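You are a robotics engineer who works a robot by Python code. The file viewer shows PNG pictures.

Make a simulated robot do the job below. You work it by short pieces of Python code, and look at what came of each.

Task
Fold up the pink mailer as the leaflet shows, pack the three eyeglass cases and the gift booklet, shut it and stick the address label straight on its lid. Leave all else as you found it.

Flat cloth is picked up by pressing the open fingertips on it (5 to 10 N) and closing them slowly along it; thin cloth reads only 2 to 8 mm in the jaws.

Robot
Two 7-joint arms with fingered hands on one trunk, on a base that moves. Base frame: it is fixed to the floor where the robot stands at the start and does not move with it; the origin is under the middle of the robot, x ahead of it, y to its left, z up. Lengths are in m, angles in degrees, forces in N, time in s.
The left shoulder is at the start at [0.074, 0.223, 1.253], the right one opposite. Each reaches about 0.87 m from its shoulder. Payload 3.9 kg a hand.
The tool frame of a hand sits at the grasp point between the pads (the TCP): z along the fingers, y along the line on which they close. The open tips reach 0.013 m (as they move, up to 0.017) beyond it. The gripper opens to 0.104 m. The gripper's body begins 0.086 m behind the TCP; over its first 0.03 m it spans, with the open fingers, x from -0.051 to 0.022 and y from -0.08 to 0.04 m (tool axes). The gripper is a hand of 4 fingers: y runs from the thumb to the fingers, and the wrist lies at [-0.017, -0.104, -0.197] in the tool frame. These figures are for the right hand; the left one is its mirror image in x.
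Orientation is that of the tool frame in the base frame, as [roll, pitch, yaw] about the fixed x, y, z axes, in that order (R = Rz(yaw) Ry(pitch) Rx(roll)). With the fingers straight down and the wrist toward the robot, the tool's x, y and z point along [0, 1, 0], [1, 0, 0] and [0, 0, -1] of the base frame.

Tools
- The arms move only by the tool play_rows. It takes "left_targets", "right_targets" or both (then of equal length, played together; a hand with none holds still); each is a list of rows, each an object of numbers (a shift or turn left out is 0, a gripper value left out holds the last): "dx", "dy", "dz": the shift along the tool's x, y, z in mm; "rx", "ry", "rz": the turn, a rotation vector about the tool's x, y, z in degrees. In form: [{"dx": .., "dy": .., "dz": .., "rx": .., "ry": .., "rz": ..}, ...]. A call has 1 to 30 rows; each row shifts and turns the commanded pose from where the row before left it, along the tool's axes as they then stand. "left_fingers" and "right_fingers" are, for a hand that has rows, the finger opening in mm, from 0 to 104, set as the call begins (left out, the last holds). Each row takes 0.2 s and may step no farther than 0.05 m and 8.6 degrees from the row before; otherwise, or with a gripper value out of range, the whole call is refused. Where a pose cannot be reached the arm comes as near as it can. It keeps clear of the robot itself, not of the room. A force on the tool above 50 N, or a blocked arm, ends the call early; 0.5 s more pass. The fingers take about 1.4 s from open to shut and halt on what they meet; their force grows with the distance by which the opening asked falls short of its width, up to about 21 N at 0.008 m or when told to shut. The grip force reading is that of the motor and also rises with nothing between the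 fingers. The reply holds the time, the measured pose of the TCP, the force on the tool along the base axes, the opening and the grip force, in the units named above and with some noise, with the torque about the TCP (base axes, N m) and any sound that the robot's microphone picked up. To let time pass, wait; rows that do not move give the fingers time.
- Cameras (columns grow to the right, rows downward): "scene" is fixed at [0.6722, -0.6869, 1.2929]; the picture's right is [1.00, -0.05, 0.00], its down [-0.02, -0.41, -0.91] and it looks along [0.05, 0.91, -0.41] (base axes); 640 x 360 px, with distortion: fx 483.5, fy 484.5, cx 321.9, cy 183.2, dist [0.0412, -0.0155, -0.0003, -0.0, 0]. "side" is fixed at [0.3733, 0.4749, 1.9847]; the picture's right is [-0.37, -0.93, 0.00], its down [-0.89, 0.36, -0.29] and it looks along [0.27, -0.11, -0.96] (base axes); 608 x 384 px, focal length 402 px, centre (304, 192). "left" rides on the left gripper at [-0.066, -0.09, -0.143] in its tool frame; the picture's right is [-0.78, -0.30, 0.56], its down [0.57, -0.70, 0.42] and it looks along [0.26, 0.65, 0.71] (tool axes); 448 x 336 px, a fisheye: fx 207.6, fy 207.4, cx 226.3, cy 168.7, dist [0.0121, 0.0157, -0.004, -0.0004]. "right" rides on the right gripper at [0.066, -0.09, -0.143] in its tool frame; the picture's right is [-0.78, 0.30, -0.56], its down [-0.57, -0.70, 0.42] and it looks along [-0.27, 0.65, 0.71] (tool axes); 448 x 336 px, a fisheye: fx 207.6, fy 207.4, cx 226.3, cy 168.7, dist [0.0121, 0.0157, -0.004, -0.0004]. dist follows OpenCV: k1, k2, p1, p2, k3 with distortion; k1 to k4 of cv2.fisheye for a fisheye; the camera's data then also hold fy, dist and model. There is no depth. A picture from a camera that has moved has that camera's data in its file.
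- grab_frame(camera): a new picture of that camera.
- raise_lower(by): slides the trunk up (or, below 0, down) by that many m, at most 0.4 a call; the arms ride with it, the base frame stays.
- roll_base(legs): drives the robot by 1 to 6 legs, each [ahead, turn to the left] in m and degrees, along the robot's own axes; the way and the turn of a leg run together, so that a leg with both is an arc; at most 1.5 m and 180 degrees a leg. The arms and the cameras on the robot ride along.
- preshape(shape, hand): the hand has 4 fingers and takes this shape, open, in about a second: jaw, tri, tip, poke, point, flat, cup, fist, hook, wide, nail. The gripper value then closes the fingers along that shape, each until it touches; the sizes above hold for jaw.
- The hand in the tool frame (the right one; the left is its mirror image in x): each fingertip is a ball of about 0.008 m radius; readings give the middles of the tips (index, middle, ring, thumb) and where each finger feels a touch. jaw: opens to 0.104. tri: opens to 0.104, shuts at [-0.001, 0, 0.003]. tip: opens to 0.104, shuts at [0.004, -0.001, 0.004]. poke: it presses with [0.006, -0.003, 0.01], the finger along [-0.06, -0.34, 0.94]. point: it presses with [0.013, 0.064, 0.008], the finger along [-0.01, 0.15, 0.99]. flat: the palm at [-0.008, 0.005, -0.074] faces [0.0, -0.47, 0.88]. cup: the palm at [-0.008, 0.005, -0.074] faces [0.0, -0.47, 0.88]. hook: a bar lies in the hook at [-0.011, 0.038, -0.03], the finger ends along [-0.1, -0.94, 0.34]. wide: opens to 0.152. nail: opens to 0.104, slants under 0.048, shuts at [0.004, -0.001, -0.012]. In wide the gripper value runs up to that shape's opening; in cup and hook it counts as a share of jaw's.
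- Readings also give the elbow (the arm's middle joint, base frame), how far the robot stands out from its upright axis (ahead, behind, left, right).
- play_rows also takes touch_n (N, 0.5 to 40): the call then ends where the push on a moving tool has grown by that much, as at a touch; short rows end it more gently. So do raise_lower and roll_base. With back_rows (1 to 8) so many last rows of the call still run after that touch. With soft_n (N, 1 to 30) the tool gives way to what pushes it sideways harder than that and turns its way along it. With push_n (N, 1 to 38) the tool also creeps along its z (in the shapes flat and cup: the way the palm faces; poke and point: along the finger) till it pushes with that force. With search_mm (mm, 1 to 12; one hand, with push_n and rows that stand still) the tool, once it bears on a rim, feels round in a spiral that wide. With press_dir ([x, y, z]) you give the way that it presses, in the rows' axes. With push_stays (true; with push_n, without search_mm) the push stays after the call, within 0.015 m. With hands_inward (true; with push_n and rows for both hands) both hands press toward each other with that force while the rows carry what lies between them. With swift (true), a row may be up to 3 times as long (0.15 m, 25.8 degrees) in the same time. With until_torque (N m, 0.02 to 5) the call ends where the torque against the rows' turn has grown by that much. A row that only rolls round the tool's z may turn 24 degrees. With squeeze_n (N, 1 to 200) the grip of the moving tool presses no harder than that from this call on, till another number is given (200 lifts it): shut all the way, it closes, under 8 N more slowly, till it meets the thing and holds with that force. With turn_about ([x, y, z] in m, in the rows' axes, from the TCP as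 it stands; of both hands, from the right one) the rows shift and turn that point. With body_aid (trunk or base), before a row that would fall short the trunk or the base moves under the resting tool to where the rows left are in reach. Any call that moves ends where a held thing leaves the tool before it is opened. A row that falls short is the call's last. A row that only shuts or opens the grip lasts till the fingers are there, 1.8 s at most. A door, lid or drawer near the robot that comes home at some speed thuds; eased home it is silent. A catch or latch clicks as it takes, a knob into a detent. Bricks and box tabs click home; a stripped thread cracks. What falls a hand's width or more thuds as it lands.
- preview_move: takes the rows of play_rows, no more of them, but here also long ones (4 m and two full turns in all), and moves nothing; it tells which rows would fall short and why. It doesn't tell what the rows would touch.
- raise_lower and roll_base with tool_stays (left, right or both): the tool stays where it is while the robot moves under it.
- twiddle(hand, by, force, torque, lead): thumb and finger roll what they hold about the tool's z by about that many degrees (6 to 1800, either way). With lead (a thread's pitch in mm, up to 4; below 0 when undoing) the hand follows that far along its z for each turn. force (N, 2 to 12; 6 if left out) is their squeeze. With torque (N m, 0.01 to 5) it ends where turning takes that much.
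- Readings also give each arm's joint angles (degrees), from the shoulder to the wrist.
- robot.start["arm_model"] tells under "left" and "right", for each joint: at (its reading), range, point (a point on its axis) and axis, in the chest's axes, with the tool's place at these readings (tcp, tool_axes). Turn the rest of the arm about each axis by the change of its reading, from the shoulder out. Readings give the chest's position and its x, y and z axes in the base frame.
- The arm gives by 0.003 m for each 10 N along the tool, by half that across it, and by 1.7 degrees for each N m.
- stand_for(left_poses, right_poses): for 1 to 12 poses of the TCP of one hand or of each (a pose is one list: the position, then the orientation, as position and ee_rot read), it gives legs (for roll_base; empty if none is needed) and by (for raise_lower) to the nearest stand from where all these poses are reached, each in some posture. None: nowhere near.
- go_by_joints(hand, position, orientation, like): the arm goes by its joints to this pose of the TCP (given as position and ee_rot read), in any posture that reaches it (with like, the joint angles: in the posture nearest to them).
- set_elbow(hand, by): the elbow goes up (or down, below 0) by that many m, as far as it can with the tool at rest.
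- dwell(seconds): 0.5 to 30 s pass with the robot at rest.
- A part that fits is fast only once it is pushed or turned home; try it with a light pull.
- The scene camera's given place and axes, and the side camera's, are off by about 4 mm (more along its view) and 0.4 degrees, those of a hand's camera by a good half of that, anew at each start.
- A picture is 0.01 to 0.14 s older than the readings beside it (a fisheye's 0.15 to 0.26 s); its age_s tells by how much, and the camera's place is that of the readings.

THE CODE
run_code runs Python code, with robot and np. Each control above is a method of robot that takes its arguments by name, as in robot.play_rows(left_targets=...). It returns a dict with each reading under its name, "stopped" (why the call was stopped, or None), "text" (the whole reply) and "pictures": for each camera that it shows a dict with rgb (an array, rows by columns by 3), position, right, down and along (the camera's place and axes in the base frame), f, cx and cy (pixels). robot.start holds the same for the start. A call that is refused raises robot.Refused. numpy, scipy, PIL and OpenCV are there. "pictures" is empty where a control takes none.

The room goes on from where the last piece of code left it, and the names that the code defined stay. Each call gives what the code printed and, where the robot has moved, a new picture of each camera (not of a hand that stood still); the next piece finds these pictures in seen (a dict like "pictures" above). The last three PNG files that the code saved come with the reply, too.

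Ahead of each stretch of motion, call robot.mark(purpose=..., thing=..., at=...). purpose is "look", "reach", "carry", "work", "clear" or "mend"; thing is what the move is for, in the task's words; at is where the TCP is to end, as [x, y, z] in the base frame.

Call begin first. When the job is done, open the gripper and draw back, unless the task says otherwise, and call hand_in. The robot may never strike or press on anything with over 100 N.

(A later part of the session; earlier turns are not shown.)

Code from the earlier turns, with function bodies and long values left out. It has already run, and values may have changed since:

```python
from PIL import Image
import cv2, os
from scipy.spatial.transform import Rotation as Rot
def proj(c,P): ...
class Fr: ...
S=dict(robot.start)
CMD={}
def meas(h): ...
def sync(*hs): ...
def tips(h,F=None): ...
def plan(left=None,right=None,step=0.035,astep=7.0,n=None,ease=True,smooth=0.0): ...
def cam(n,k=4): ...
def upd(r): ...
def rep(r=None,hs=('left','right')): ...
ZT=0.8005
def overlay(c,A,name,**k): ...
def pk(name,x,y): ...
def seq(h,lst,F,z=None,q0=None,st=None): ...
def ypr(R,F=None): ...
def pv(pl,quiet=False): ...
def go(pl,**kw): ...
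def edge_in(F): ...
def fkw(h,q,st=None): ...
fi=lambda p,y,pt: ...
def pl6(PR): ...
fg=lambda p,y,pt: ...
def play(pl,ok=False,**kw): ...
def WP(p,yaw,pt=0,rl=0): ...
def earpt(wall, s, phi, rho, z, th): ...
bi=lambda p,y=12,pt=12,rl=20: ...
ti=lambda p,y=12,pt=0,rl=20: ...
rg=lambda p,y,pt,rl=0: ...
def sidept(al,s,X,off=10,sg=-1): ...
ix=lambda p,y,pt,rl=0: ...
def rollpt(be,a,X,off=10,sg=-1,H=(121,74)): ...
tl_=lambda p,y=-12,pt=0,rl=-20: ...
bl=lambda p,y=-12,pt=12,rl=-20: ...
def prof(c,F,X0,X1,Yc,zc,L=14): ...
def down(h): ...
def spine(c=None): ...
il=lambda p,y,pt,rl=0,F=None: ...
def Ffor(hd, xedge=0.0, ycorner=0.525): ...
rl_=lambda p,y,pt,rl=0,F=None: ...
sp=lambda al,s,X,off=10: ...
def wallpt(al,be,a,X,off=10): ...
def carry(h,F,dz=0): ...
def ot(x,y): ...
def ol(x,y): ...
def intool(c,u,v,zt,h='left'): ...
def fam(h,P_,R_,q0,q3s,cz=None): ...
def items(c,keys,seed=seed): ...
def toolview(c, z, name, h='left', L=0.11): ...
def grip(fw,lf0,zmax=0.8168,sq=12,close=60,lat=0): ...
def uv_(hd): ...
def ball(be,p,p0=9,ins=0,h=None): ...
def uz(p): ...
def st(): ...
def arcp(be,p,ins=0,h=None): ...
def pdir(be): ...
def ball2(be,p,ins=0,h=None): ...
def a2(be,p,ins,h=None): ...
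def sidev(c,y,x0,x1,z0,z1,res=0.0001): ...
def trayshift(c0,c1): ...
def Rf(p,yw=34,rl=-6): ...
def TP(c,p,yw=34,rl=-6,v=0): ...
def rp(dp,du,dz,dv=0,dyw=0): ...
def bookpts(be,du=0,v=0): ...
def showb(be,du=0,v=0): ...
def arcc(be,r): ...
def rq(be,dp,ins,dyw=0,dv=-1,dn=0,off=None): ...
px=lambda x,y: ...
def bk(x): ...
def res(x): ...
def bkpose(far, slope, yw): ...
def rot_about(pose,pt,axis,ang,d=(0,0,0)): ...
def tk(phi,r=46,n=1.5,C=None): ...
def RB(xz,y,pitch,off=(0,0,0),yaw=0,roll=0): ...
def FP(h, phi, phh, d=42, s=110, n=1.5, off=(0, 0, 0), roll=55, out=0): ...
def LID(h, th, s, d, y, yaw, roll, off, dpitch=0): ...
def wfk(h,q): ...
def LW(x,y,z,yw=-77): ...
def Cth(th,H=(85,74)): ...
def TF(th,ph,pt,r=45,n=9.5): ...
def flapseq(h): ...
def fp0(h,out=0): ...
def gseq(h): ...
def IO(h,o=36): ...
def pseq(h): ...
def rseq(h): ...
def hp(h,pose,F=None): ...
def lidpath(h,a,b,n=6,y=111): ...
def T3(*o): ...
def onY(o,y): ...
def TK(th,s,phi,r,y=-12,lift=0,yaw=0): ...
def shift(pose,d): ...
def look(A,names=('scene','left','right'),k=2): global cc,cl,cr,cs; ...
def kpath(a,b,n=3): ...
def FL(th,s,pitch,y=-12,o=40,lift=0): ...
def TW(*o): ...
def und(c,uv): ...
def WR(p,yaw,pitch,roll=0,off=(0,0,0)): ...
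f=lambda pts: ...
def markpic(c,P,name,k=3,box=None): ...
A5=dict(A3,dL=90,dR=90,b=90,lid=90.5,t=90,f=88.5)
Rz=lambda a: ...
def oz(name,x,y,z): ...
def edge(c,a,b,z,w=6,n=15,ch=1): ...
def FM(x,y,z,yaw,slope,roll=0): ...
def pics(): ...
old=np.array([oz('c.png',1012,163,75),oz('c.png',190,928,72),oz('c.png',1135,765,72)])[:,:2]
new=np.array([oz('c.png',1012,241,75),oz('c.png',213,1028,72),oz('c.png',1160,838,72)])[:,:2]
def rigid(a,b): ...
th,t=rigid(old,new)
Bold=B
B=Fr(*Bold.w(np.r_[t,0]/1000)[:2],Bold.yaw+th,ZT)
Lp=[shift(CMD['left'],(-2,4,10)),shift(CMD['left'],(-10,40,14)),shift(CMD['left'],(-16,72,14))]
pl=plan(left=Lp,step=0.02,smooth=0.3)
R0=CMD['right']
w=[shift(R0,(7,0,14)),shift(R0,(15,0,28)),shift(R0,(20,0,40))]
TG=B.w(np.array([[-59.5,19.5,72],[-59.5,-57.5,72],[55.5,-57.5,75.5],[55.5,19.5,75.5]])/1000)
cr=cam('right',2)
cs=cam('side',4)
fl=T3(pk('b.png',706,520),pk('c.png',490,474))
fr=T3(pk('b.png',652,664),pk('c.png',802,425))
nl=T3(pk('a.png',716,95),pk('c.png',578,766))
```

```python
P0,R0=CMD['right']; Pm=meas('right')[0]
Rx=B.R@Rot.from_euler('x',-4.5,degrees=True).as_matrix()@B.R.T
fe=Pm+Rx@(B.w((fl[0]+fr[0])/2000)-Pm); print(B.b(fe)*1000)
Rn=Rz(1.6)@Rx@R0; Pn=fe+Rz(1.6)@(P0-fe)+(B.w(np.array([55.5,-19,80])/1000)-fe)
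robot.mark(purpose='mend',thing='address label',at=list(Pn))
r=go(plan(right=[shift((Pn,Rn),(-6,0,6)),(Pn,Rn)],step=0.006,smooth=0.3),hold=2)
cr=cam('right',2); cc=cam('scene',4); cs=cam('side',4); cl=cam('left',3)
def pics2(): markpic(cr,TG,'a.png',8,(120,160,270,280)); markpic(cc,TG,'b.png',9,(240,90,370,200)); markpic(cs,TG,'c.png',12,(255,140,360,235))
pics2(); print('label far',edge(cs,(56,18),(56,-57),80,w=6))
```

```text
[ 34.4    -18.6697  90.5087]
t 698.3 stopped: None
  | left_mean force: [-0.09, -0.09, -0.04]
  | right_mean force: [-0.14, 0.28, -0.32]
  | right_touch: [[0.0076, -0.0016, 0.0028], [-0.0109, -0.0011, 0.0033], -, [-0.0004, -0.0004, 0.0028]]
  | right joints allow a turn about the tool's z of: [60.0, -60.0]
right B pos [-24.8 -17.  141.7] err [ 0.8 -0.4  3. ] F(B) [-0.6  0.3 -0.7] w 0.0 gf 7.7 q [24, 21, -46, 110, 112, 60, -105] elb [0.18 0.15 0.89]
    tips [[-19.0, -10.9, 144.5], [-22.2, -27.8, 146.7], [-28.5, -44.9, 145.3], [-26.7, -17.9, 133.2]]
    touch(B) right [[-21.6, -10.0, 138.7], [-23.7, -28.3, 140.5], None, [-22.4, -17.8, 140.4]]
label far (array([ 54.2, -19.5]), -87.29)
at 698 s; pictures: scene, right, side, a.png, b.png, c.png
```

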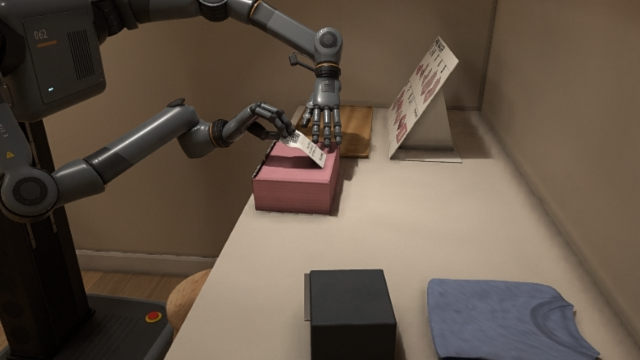

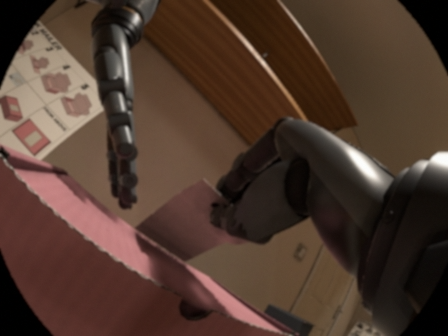

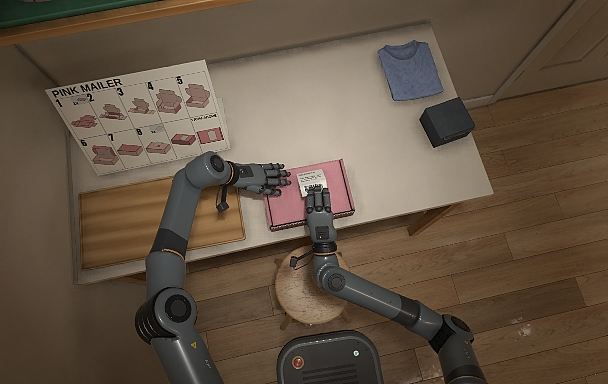

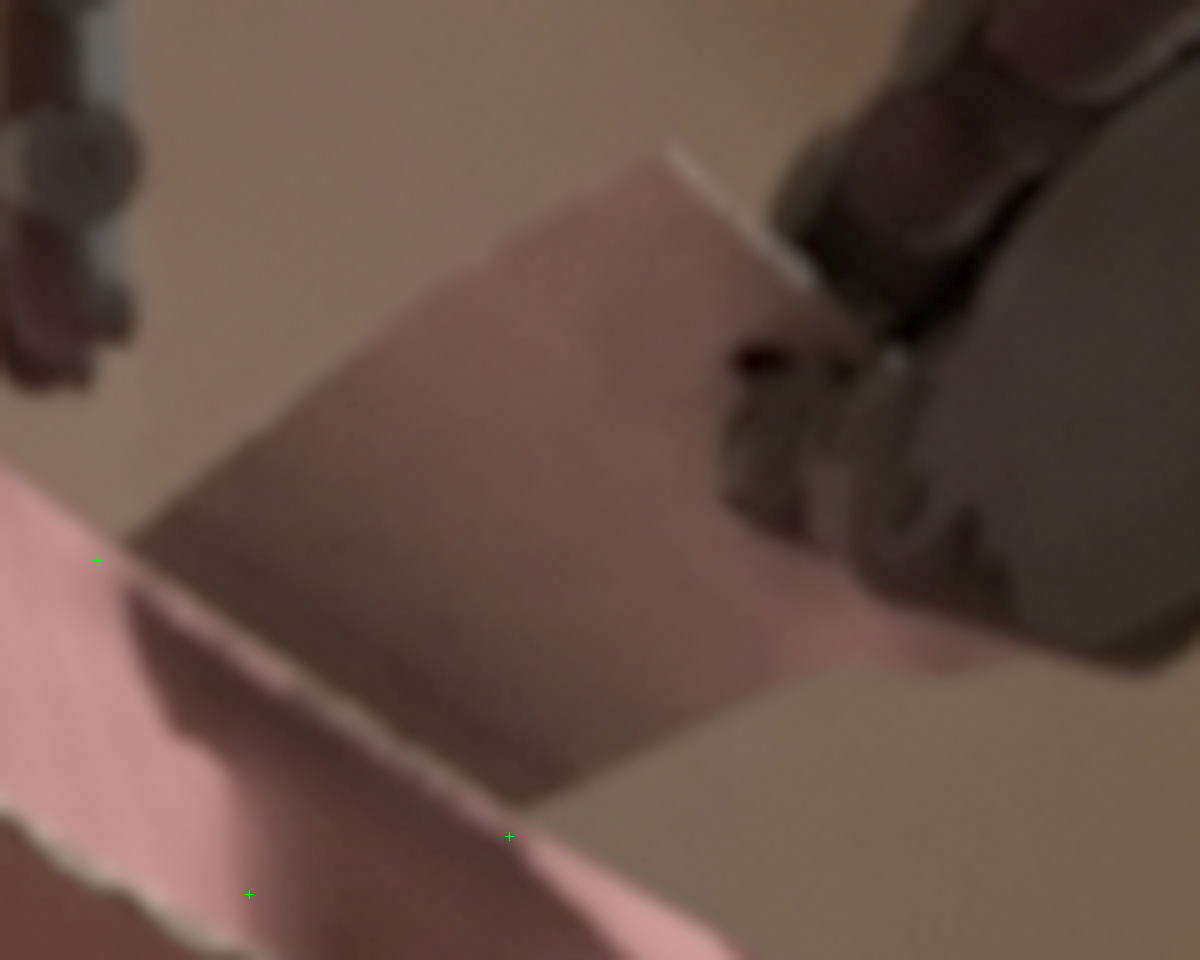

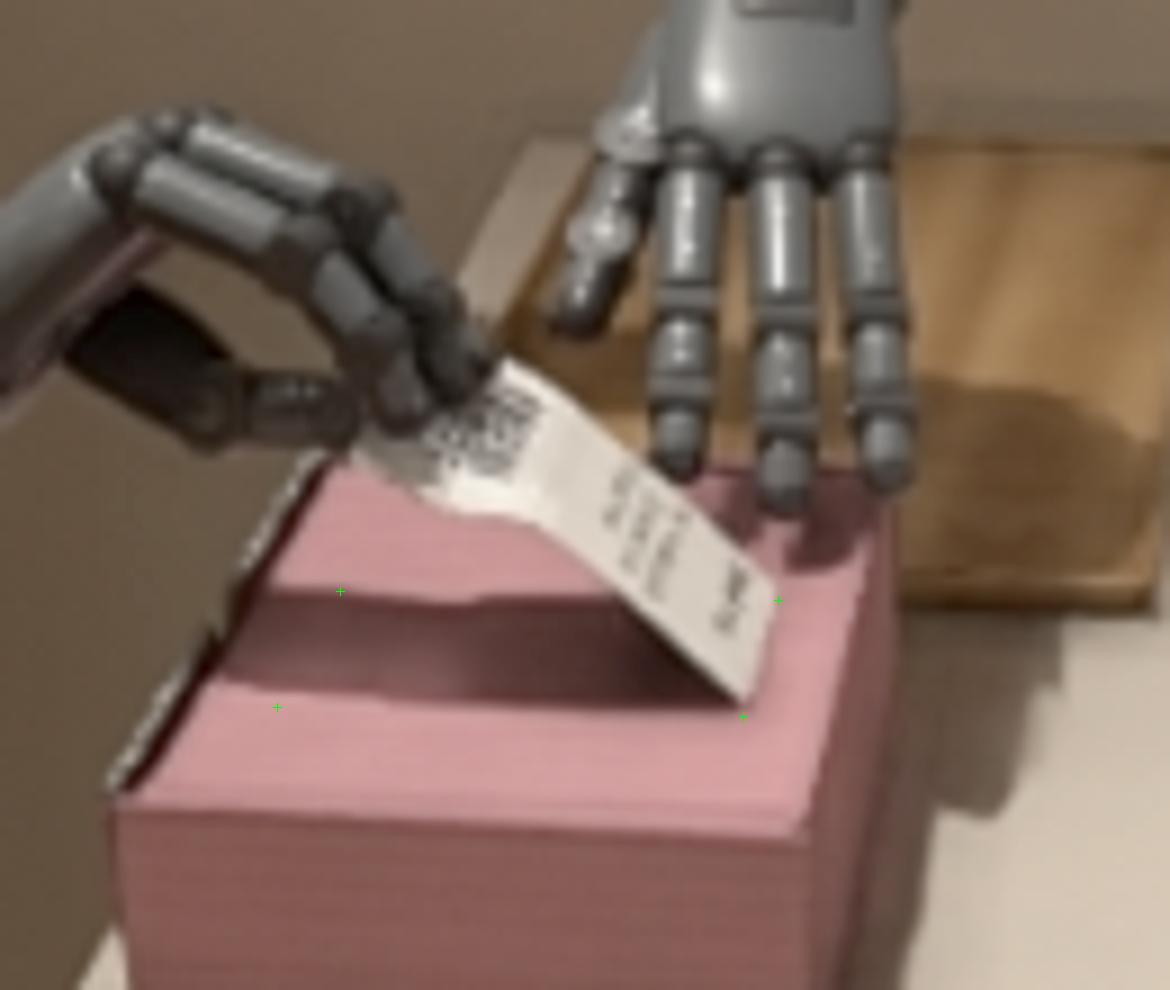

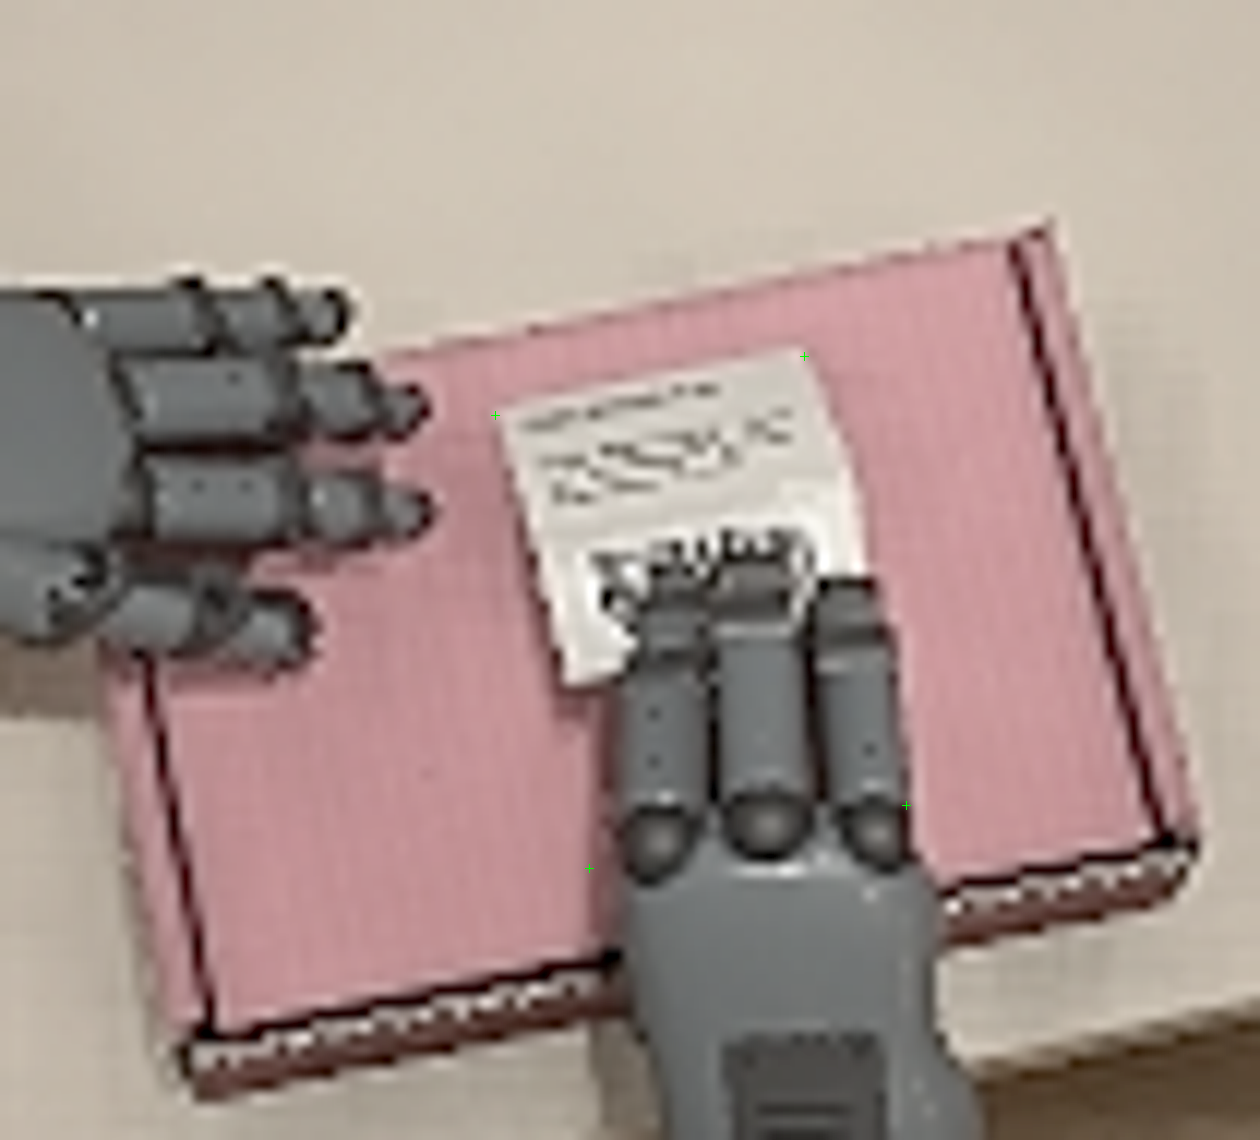

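```python
fl=T3(pk('b.png',776,582),pk('c.png',499,412)); fr=T3(pk('b.png',747,706),pk('c.png',806,346))
print(fl,fr,'edge yaw',np.degrees(np.arctan2(fr[0][0]-fl[0][0],fl[0][1]-fr[0][1])), 'near-left',oz('c.png',566,686,145))
fe=B.w((fl[0]+fr[0])/2000); P0,R0=CMD['right']
Rn=Rz(-1.5)@R0; P1=fe+Rz(-1.5)@(P0-fe)+B.R@np.array([1.0,0.5,-2.5])/1000
w=[(P1,Rn),shift((P1,Rn),(0,0,-3.5)),shift((P1,Rn),(-8.0,0,-15)),shift((P1,Rn),(-13,0,-28)),shift((P1,Rn),(-14.5,0,-35))]
robot.mark(purpose='mend',thing='address label',at=list(w[-1][0]))
r=go(plan(right=w,step=0.005),hold=2)
cr=cam('right',2); cc=cam('scene',4); cs=cam('side',4); cl=cam('left',3)
pics(); print('label far',edge(cs,(56,18),(56,-57),76,w=6),'left side',edge(cs,(52,19.5),(15,19.5),79,w=5,n=8),'right side',edge(cs,(52,-57),(20,-57),79,w=5,n=8))
```

```text
(array([54.6, 18.7, 80.7]), [array([-0.1,  0. ]), array([-0., -0.])]) (array([ 56.6, -58.1,  78.9]), [array([ 0.1, -0. ]), array([0. , 0.1])]) edge yaw 1.4917404353727173 near-left [-34.9  19.7 145. ]
t 700.8 stopped: None
  | left_mean force: [0.12, 0.24, -0.15]
  | right_mean force: [0.0, -0.32, -0.13]
  | right_touch: [[0.0071, -0.0006, 0.0034], [-0.0111, -0.0013, 0.0035], -, [0.0006, -0.0018, 0.003]]
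  | right joints allow a turn about the tool's z of: [60.0, -70.0]
right B pos [-38.8 -13.5 103.3] err [0.1 0.5 2.1] F(B) [ 0.6  0.5 -0.6] w 0.0 gf 8.4 q [22, 20, -51, 106, 106, 64, -100] elb [0.17 0.16 0.88]
    tips [[-32.9, -7.5, 106.2], [-36.5, -24.4, 108.3], [-43.3, -41.3, 106.9], [-40.7, -14.4, 94.8]]
    touch(B) right [[-34.7, -7.1, 101.1], [-37.9, -25.1, 101.8], None, [-36.6, -13.5, 100.6]]
label far (array([ 57.2, -19.5]), -84.29) left side (array([33.5, 20.2]), 173.25) right side (array([ 36. , -55.4]), -179.49)
at 701 s; pictures: scene, right, side, a.png, b.png, c.png
```

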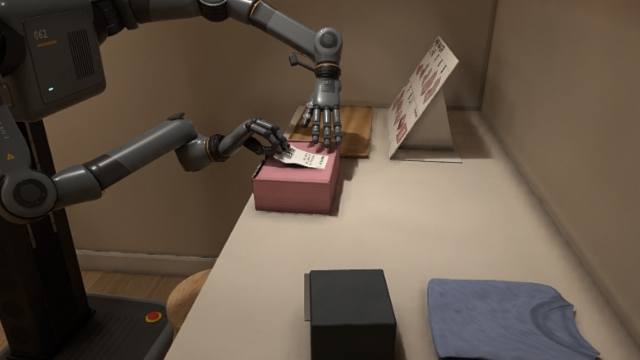

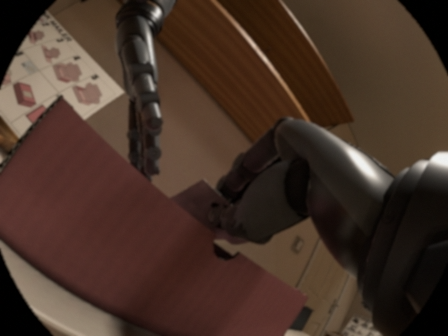

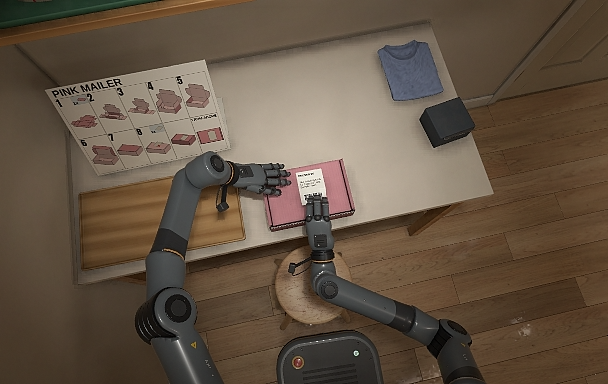

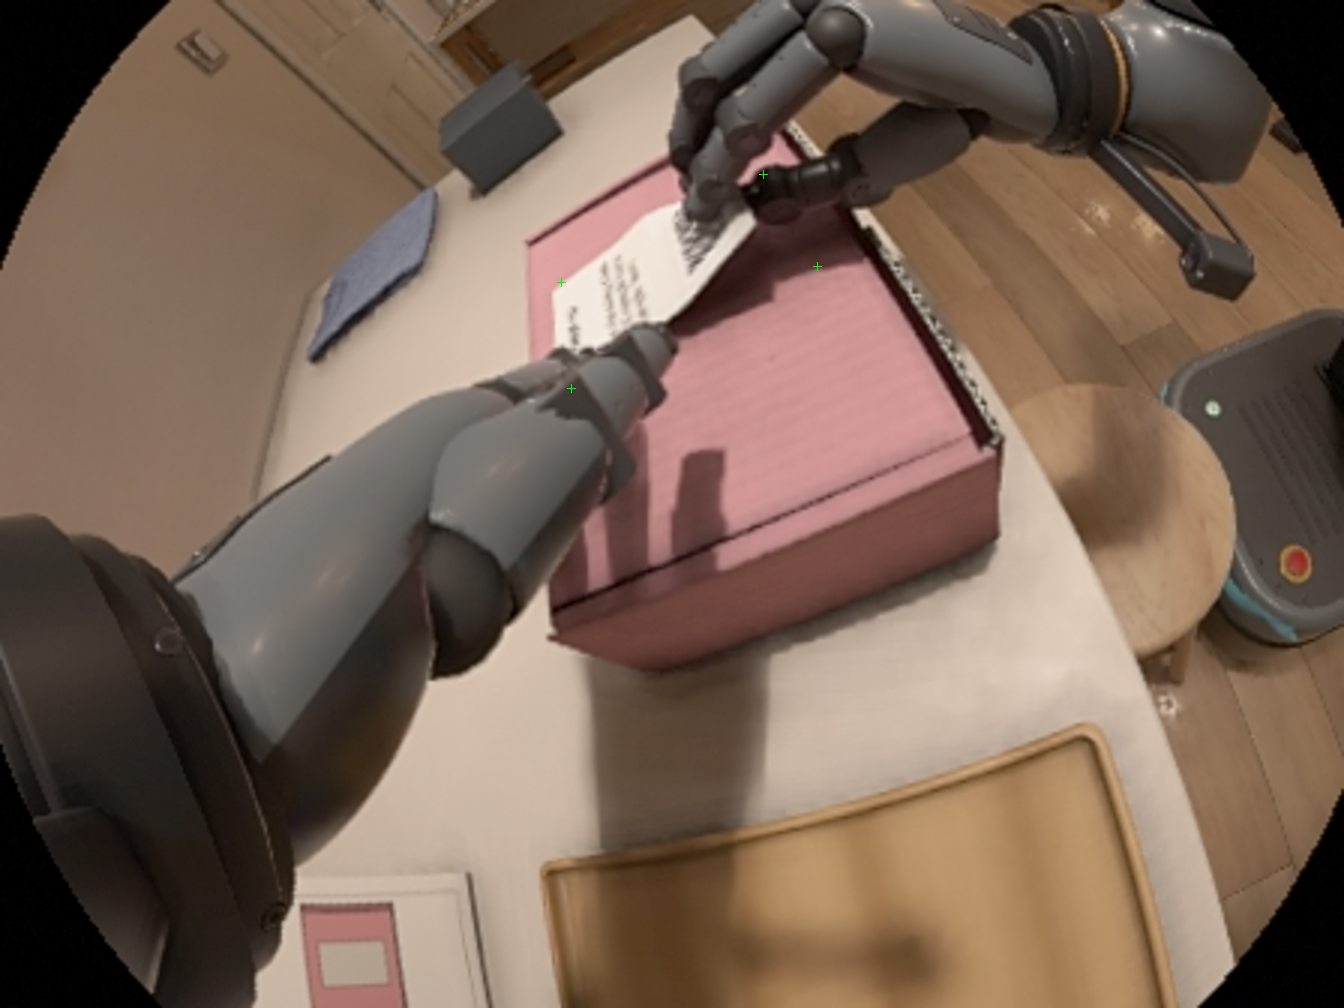

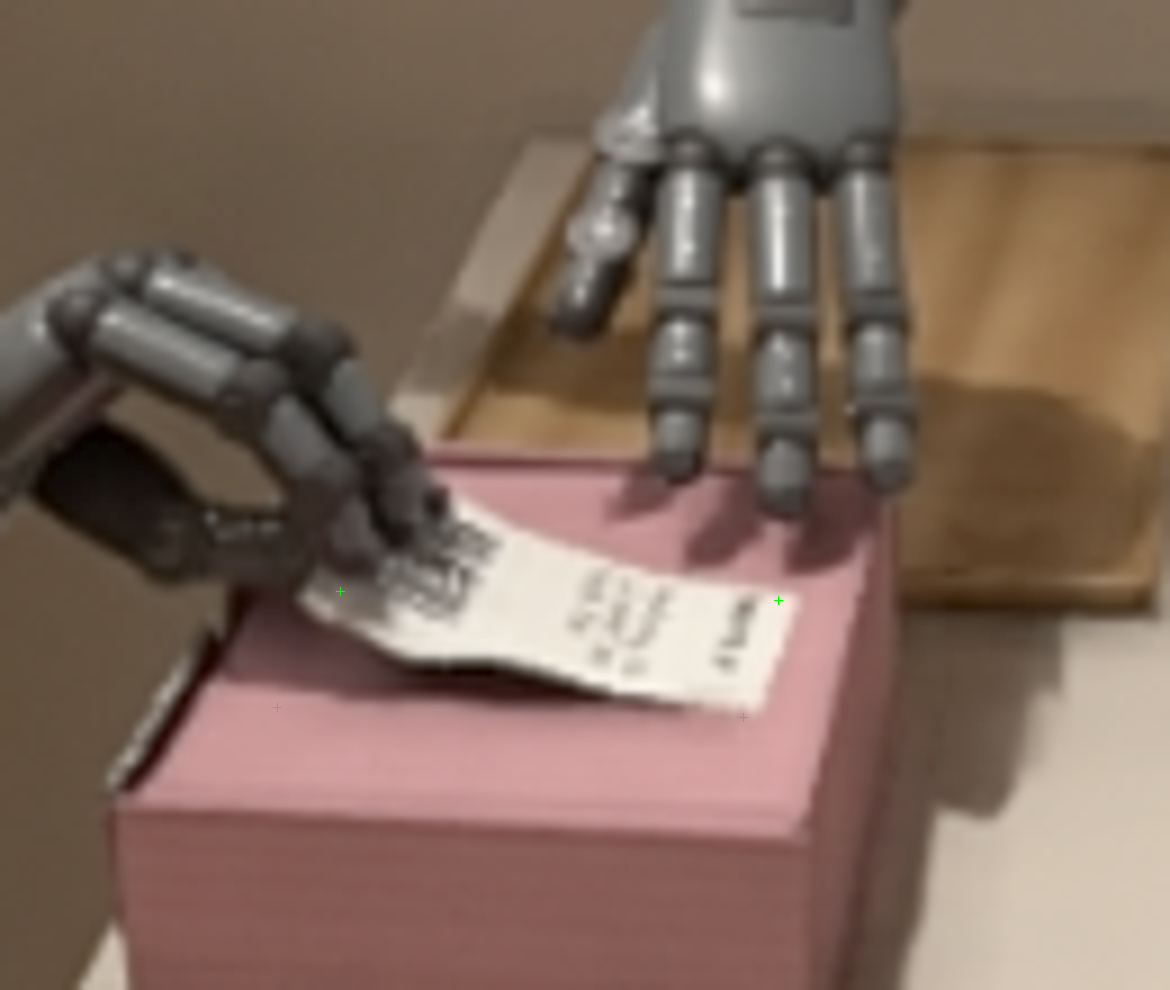

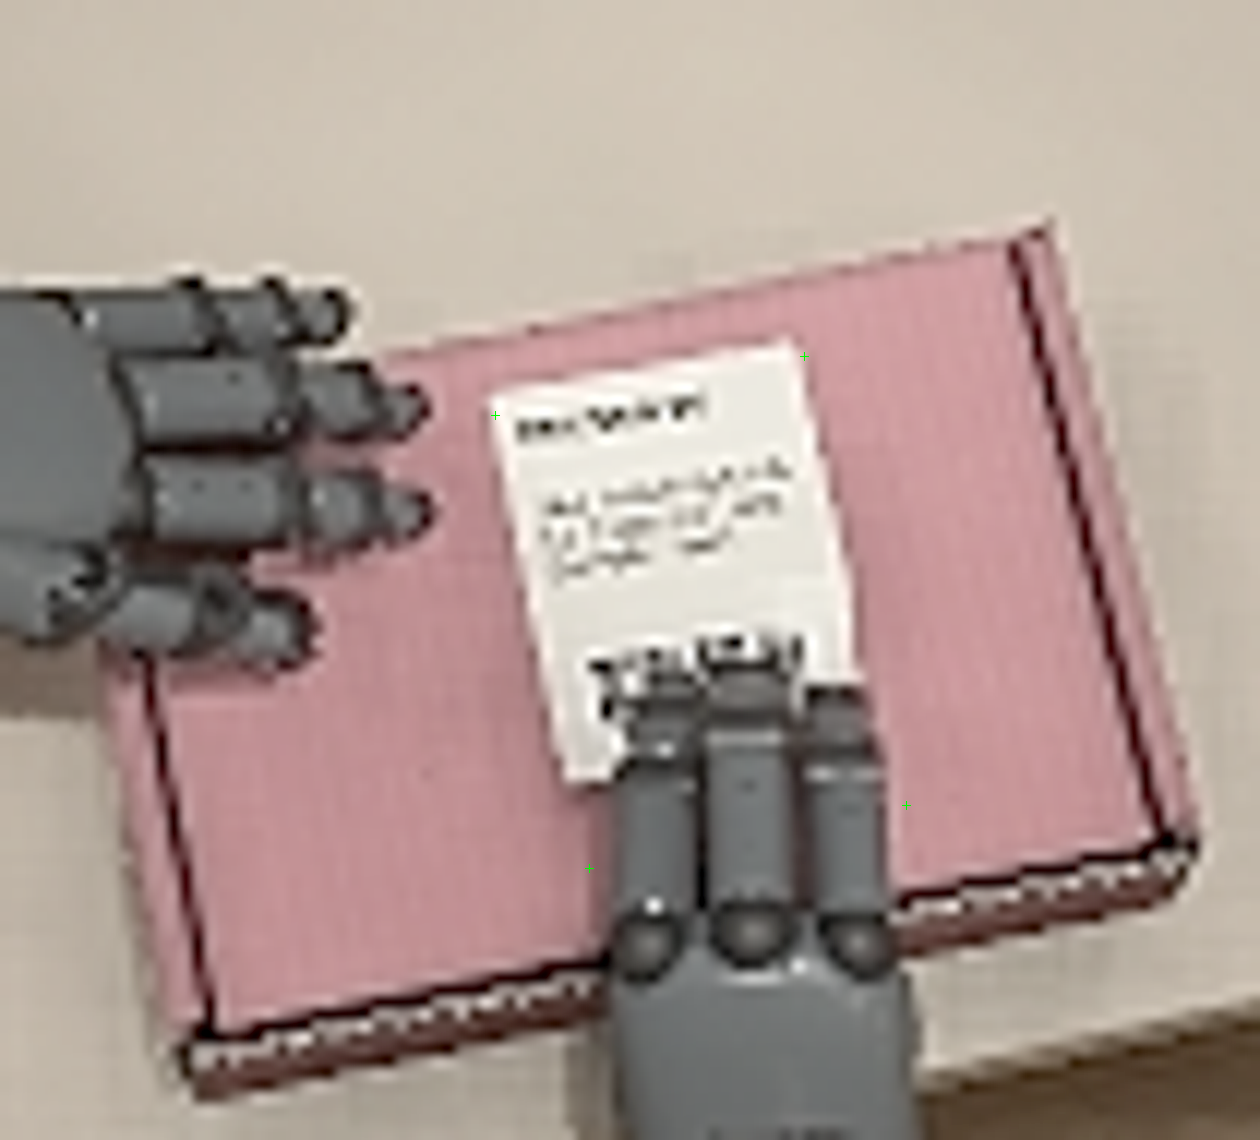

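```python
print('label far',edge(cs,(60,20),(60,-55),75.5,w=6),'right side',edge(cs,(57,-55),(20,-55),77,w=5,n=10),'left',edge(cs,(57,21),(20,21),77,w=4,n=10),'lid back',edge(cs,(77,30),(77,-105),75,w=5))
print(T3(pk('b.png',801,596),pk('c.png',485,394)),T3(pk('b.png',762,712),pk('c.png',796,339),pk('a.png',553,290)),T3(pk('a.png',757,222),pk('c.png',566,783)))
markpic(cl,TG,'d.png',9,(170,45,290,130))
```

```text
label far (array([ 60.5, -17.5]), -91.01) right side (array([ 38.5, -55.6]), 179.85) left (array([38.5, 20.6]), 179.76) lid back (array([ 77.1, -37.5]), -89.37)
(array([61.1, 20.9, 76.4]), [array([ 0., -0.]), array([0., 0.])]) (array([ 60.2, -55.8,  76. ]), [array([0.2, 0.2]), array([-0.2, -0. ]), array([ 0.2, -0.5])]) (array([-46.9,  22.4, 107. ]), [array([ 0.1, -0. ]), array([ 0., -0.])])
at 701 s; pictures: d.png
```

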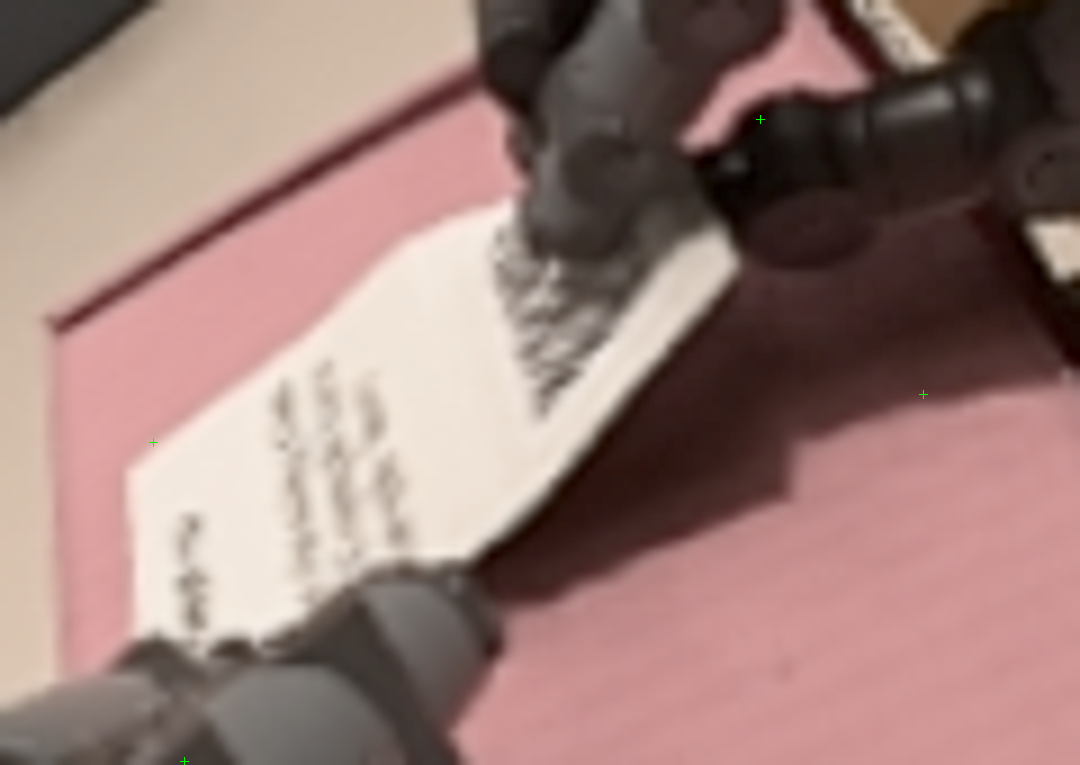

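```python
FT=np.array(S['left_fingertips']); MID=FT[1]; print(FT*1000)
w=[FM(38,14,97,-79,36,-3),FM(27,-11,92,-80,38,-2)]
robot.mark(purpose='work',thing='address label',at=list(FM(27,-11,76,-80,38,-2)[0]))
pl=plan(left=w,right=[shift(CMD['right'],(0,-2,0))],step=0.015,smooth=0.3)
for P,R in pl['left'][-3:]: print([(B.b(P+R@o)*1000).round() for o in FT])
r=go(pl)
r=go(plan(left=[FM(27,-11,68,-80,38,-2)],step=0.003,ease=False),touch_n=10,ok=True)
r=upd(robot.dwell(seconds=0.5)); rep(r)
cr=cam('right',2); cc=cam('scene',4); cs=cam('side',4); cl=cam('left',3)
pics()
```

```text
[[-16.8  94.3 -24.6]
 [ 11.4 105.5 -18.3]
 [ 38.8  96.8 -23.1]
 [-42.2  56.3 -47.8]]
[array([  7.,  15., 106.]), array([37., 11., 96.]), array([ 62.,  24., 101.]), array([-23.,  44., 135.])]
[array([  1.,   1., 103.]), array([30., -4., 93.]), array([56.,  9., 99.]), array([-29.,  30., 133.])]
[array([ -2.,  -6., 101.]), array([ 27., -11.,  92.]), array([53.,  1., 97.]), array([-32.,  23., 131.])]
t 702.2 stopped: None
  | right_touch: [[0.0067, -0.001, 0.003], [-0.0107, -0.0009, 0.0035], -, [-0.0002, -0.0012, 0.0035]]
  | left joints allow a turn about the tool's z of: [30.0, -40.0]
  | right joints allow a turn about the tool's z of: [60.0, -70.0]
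left B pos [-3.2 90.2 93. ] err [-0.4 -2.2  0.3] F(B) [0.1 1.3 0.8] w 0.0 gf 0.0 q [99, 43, -125, 58, -18, 54, 107] elb [0.46 0.7  1.21]
    tips [[-2.6, -8.4, 100.5], [26.5, -13.2, 91.1], [52.4, -0.9, 96.3], [-32.1, 20.0, 131.4]]
right B pos [-38.8 -15.9 103.1] err [0.2 0.  1.9] F(B) [ 0.2 -0.3 -0.1] w 0.0 gf 8.2 q [22, 20, -50, 106, 106, 63, -100] elb [0.17 0.16 0.88]
    tips [[-32.8, -10.0, 105.9], [-36.4, -26.8, 108.1], [-43.3, -43.8, 106.8], [-40.7, -16.8, 94.6]]
    touch(B) right [[-35.2, -9.9, 100.6], [-37.7, -27.1, 102.0], None, [-36.0, -16.8, 100.8]]
t 704.5 stopped: stopped in row 8 (left hand): the force on the tool changed by as much as was asked; the commanded pose now lies on the row's line, as far along as the tool got
  | left_touch: [[-0.0181, 0.0934, -0.0183], [0.0113, 0.1071, -0.0142], -, -]
  | right_touch: [[0.0066, -0.001, 0.0024], [-0.011, -0.0008, 0.002], -, [0.0016, -0.0017, 0.0042]]
  | left joints allow a turn about the tool's z of: [30.0, -40.0]
  | stopped in row 8 (left hand): the force on the tool changed by as much as was asked; the commanded pose now lies on the row's line, as far along as the tool got
left B pos [-1.7 91.3 77.2] err [0. 0. 0.] F(B) [ 0.2 -0.3  5.7] w 0.0962 gf 0.0 q [97, 43, -124, 58, -18, 52, 105] elb [0.47 0.71 1.2 ]
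    tips [[-0.7, -4.9, 86.1], [28.0, -12.4, 80.4], [54.0, -1.4, 84.7], [-31.0, 22.3, 117.3]]
    touch(B) left [[-2.9, -5.4, 81.6], [28.1, -13.1, 74.5], None, None]
t 705.0 stopped: None
  | left_mean force: [0.24, 0.92, 5.72]
  | left_touch: [[-0.0181, 0.094, -0.0171], [0.0122, 0.1068, -0.0139], -, -]
  | right_mean force: [0.21, 0.09, -1.78]
  | right_touch: [[0.0066, -0.0007, 0.0013], [-0.0111, -0.0014, 0.0013], -, [0.0008, -0.0022, 0.004]]
left B pos [-2.8 90.6 79.2] err [-1.1 -0.7  2. ] F(B) [-0.2  1.2  5.8] w 0.0962 gf 0.1 q [98, 43, -124, 58, -18, 52, 105] elb [0.47 0.71 1.21]
    tips [[-1.5, -6.3, 86.1], [27.4, -13.2, 79.5], [53.4, -1.0, 84.9], [-31.7, 21.0, 118.6]]
right B pos [-38.6 -15.7 100.3] err [ 0.4  0.3 -0.9] F(B) [ 1.2  0.7 -2.2] w 0.0 gf 8.3 q [22, 20, -50, 106, 106, 63, -99] elb [0.17 0.16 0.88]
    tips [[-32.6, -9.7, 103.1], [-35.2, -26.4, 103.5], [-43.0, -43.5, 104.0], [-38.4, -14.8, 91.8]]
    touch(B) left [[-3.6, -6.6, 81.2], [28.1, -13.2, 74.8], None, None]
    touch(B) right [[-36.5, -9.4, 98.7], [-39.7, -26.8, 99.5], None, [-35.5, -15.7, 96.9]]
at 705 s; pictures: scene, left, side, a.png, b.png, c.png
```

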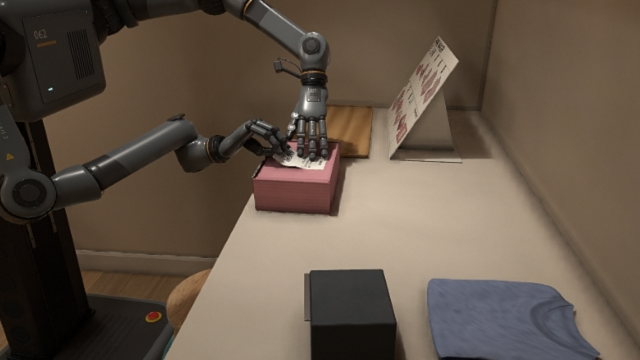

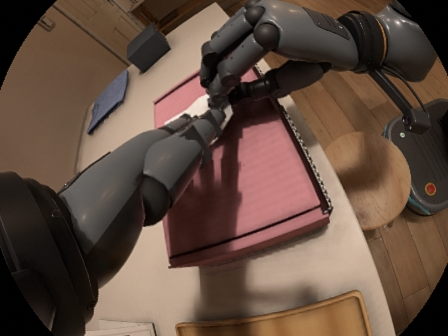

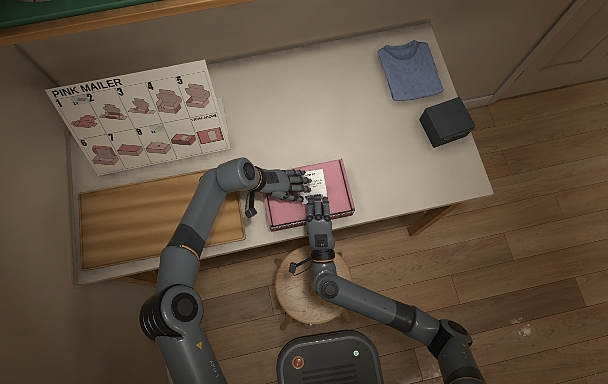

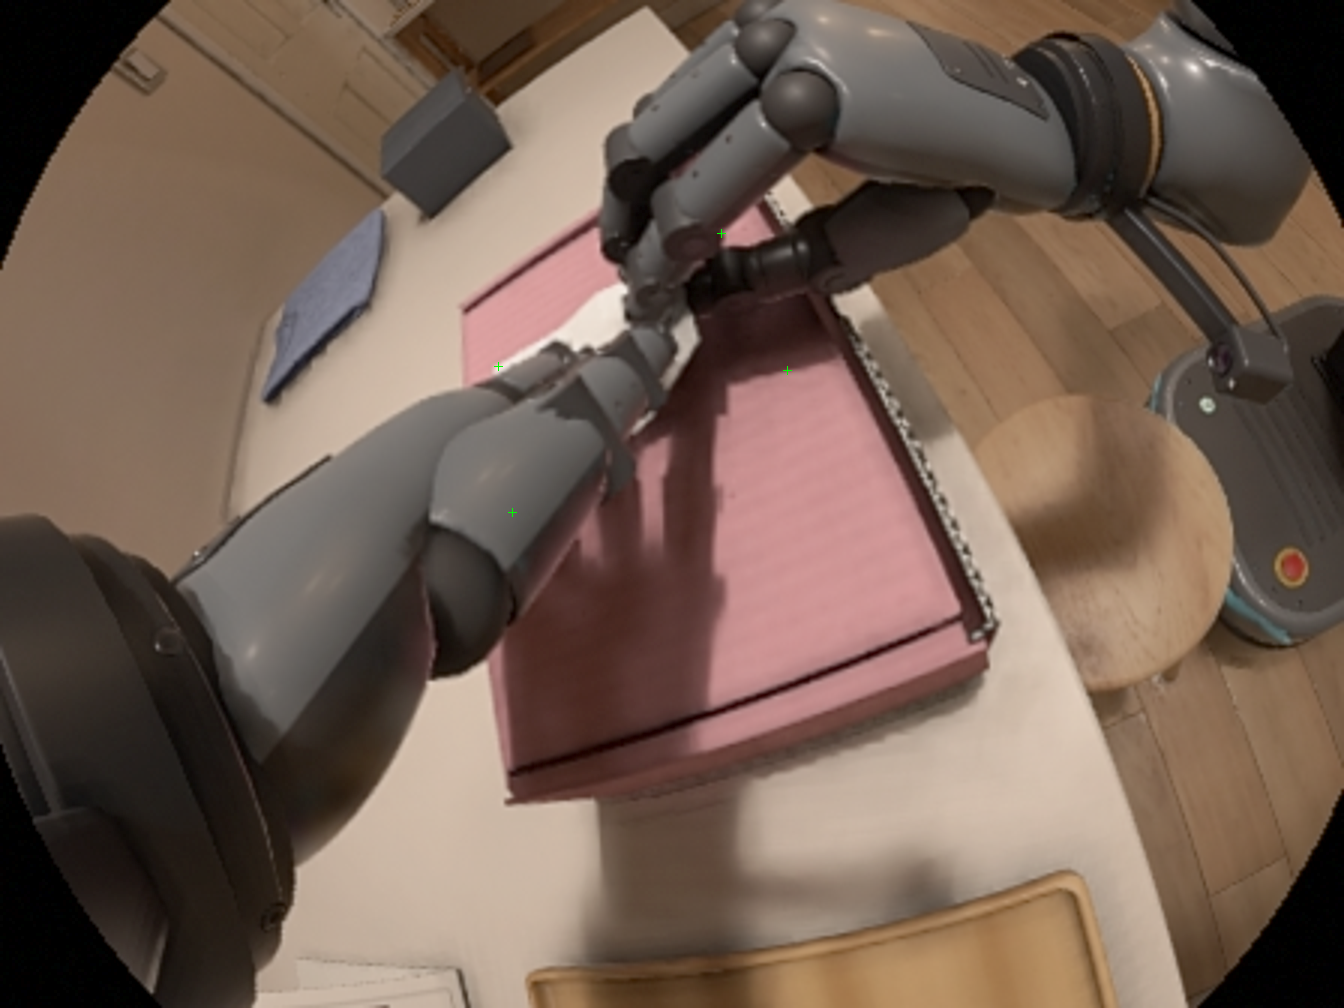

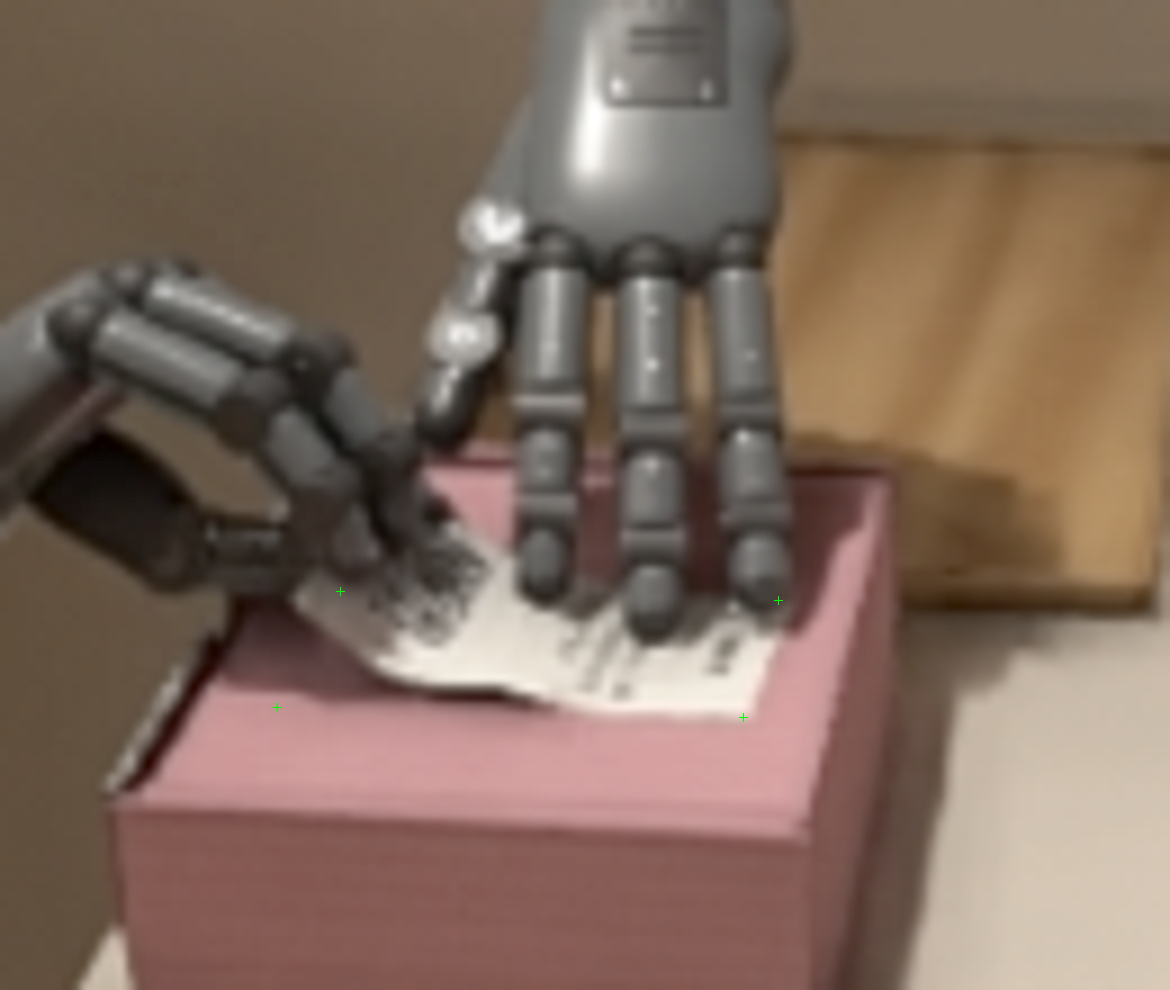

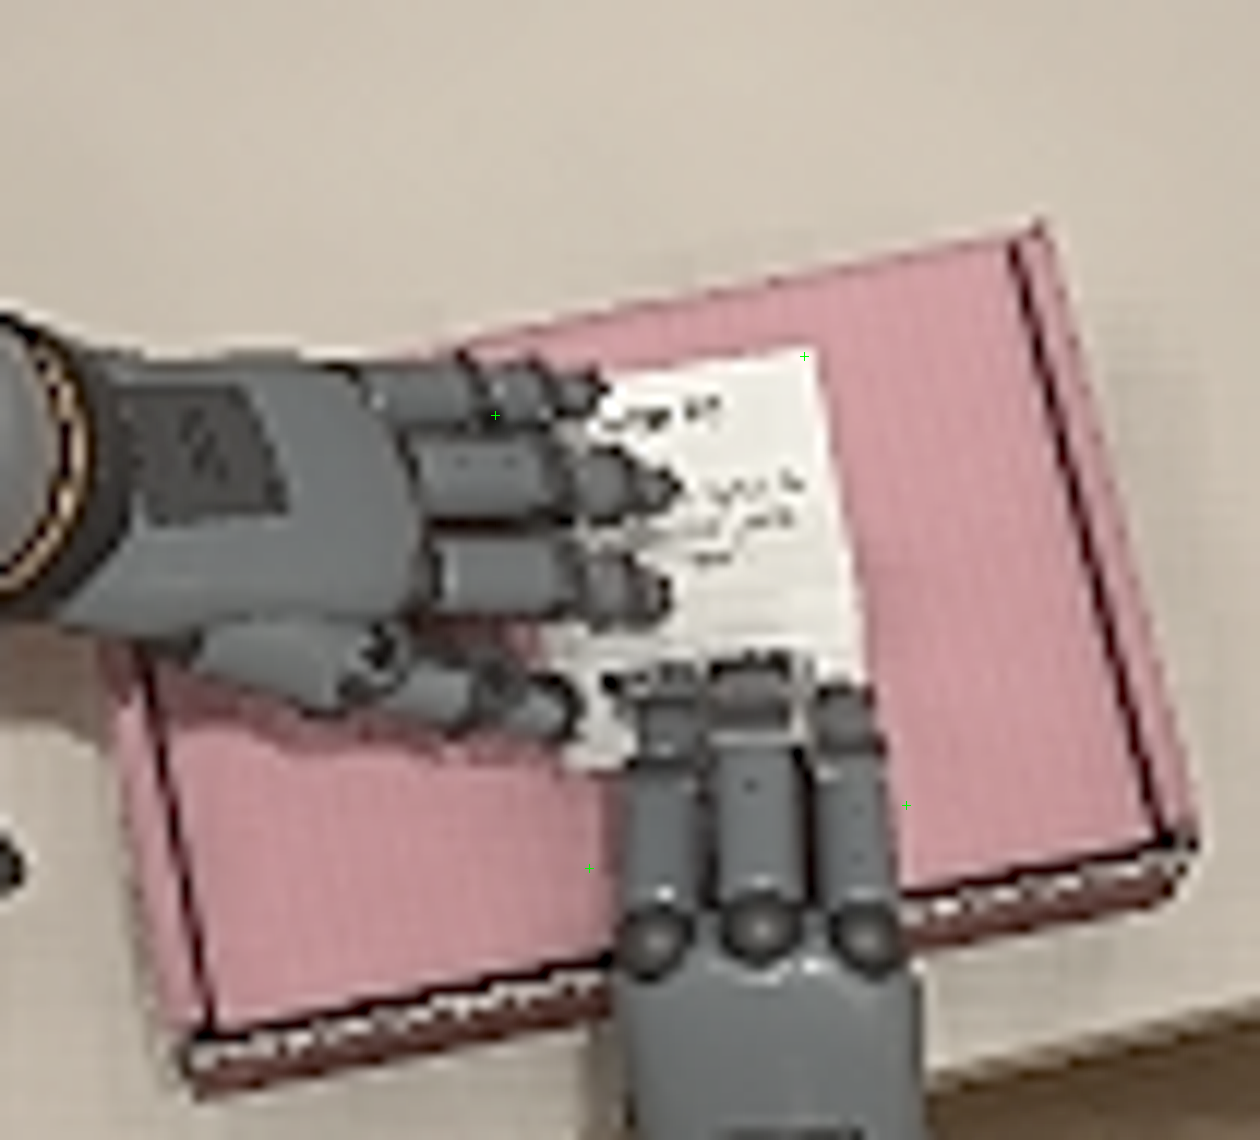

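```python
cs=cam('side',8)
print('label far',edge(cs,(57,-12),(57,-58),75.5,w=6),'right side',edge(cs,(55,-60),(5,-58),75,w=5,n=14),'lid back',edge(cs,(77,10),(77,-105),75,w=5),'right wall',edge(cs,(70,-127),(-70,-127),75,w=5))
def top(c,name,z=75,k=6):
    X,Y=np.meshgrid(np.arange(100,-100,-1/k),np.arange(140,-140,-1/k),indexing='ij')
    uv=proj(c,B.w(np.c_[X.ravel(),Y.ravel(),np.full(X.size,z)]/1000)).astype(np.float32)
    a=cv2.remap(c['rgb'],uv[:,0].reshape(X.shape),uv[:,1].reshape(X.shape),cv2.INTER_CUBIC)
    for x,y in (B.b(TG)*1000)[:,:2]: cv2.drawMarker(a,(int((140-y)*k),int((100-x)*k)),(0,255,0),cv2.MARKER_CROSS,11,1)
    Image.fromarray(a).save(name)
top(cs,'d.png',k=4)
```

```text
label far (array([ 58.2, -35. ]), -92.38) right side (array([ 30. , -58.4]), 177.11) lid back (array([ 77.2, -47.5]), -89.73) right wall (array([  -0. , -124.7]), -179.67)
at 705 s; pictures: d.png
```

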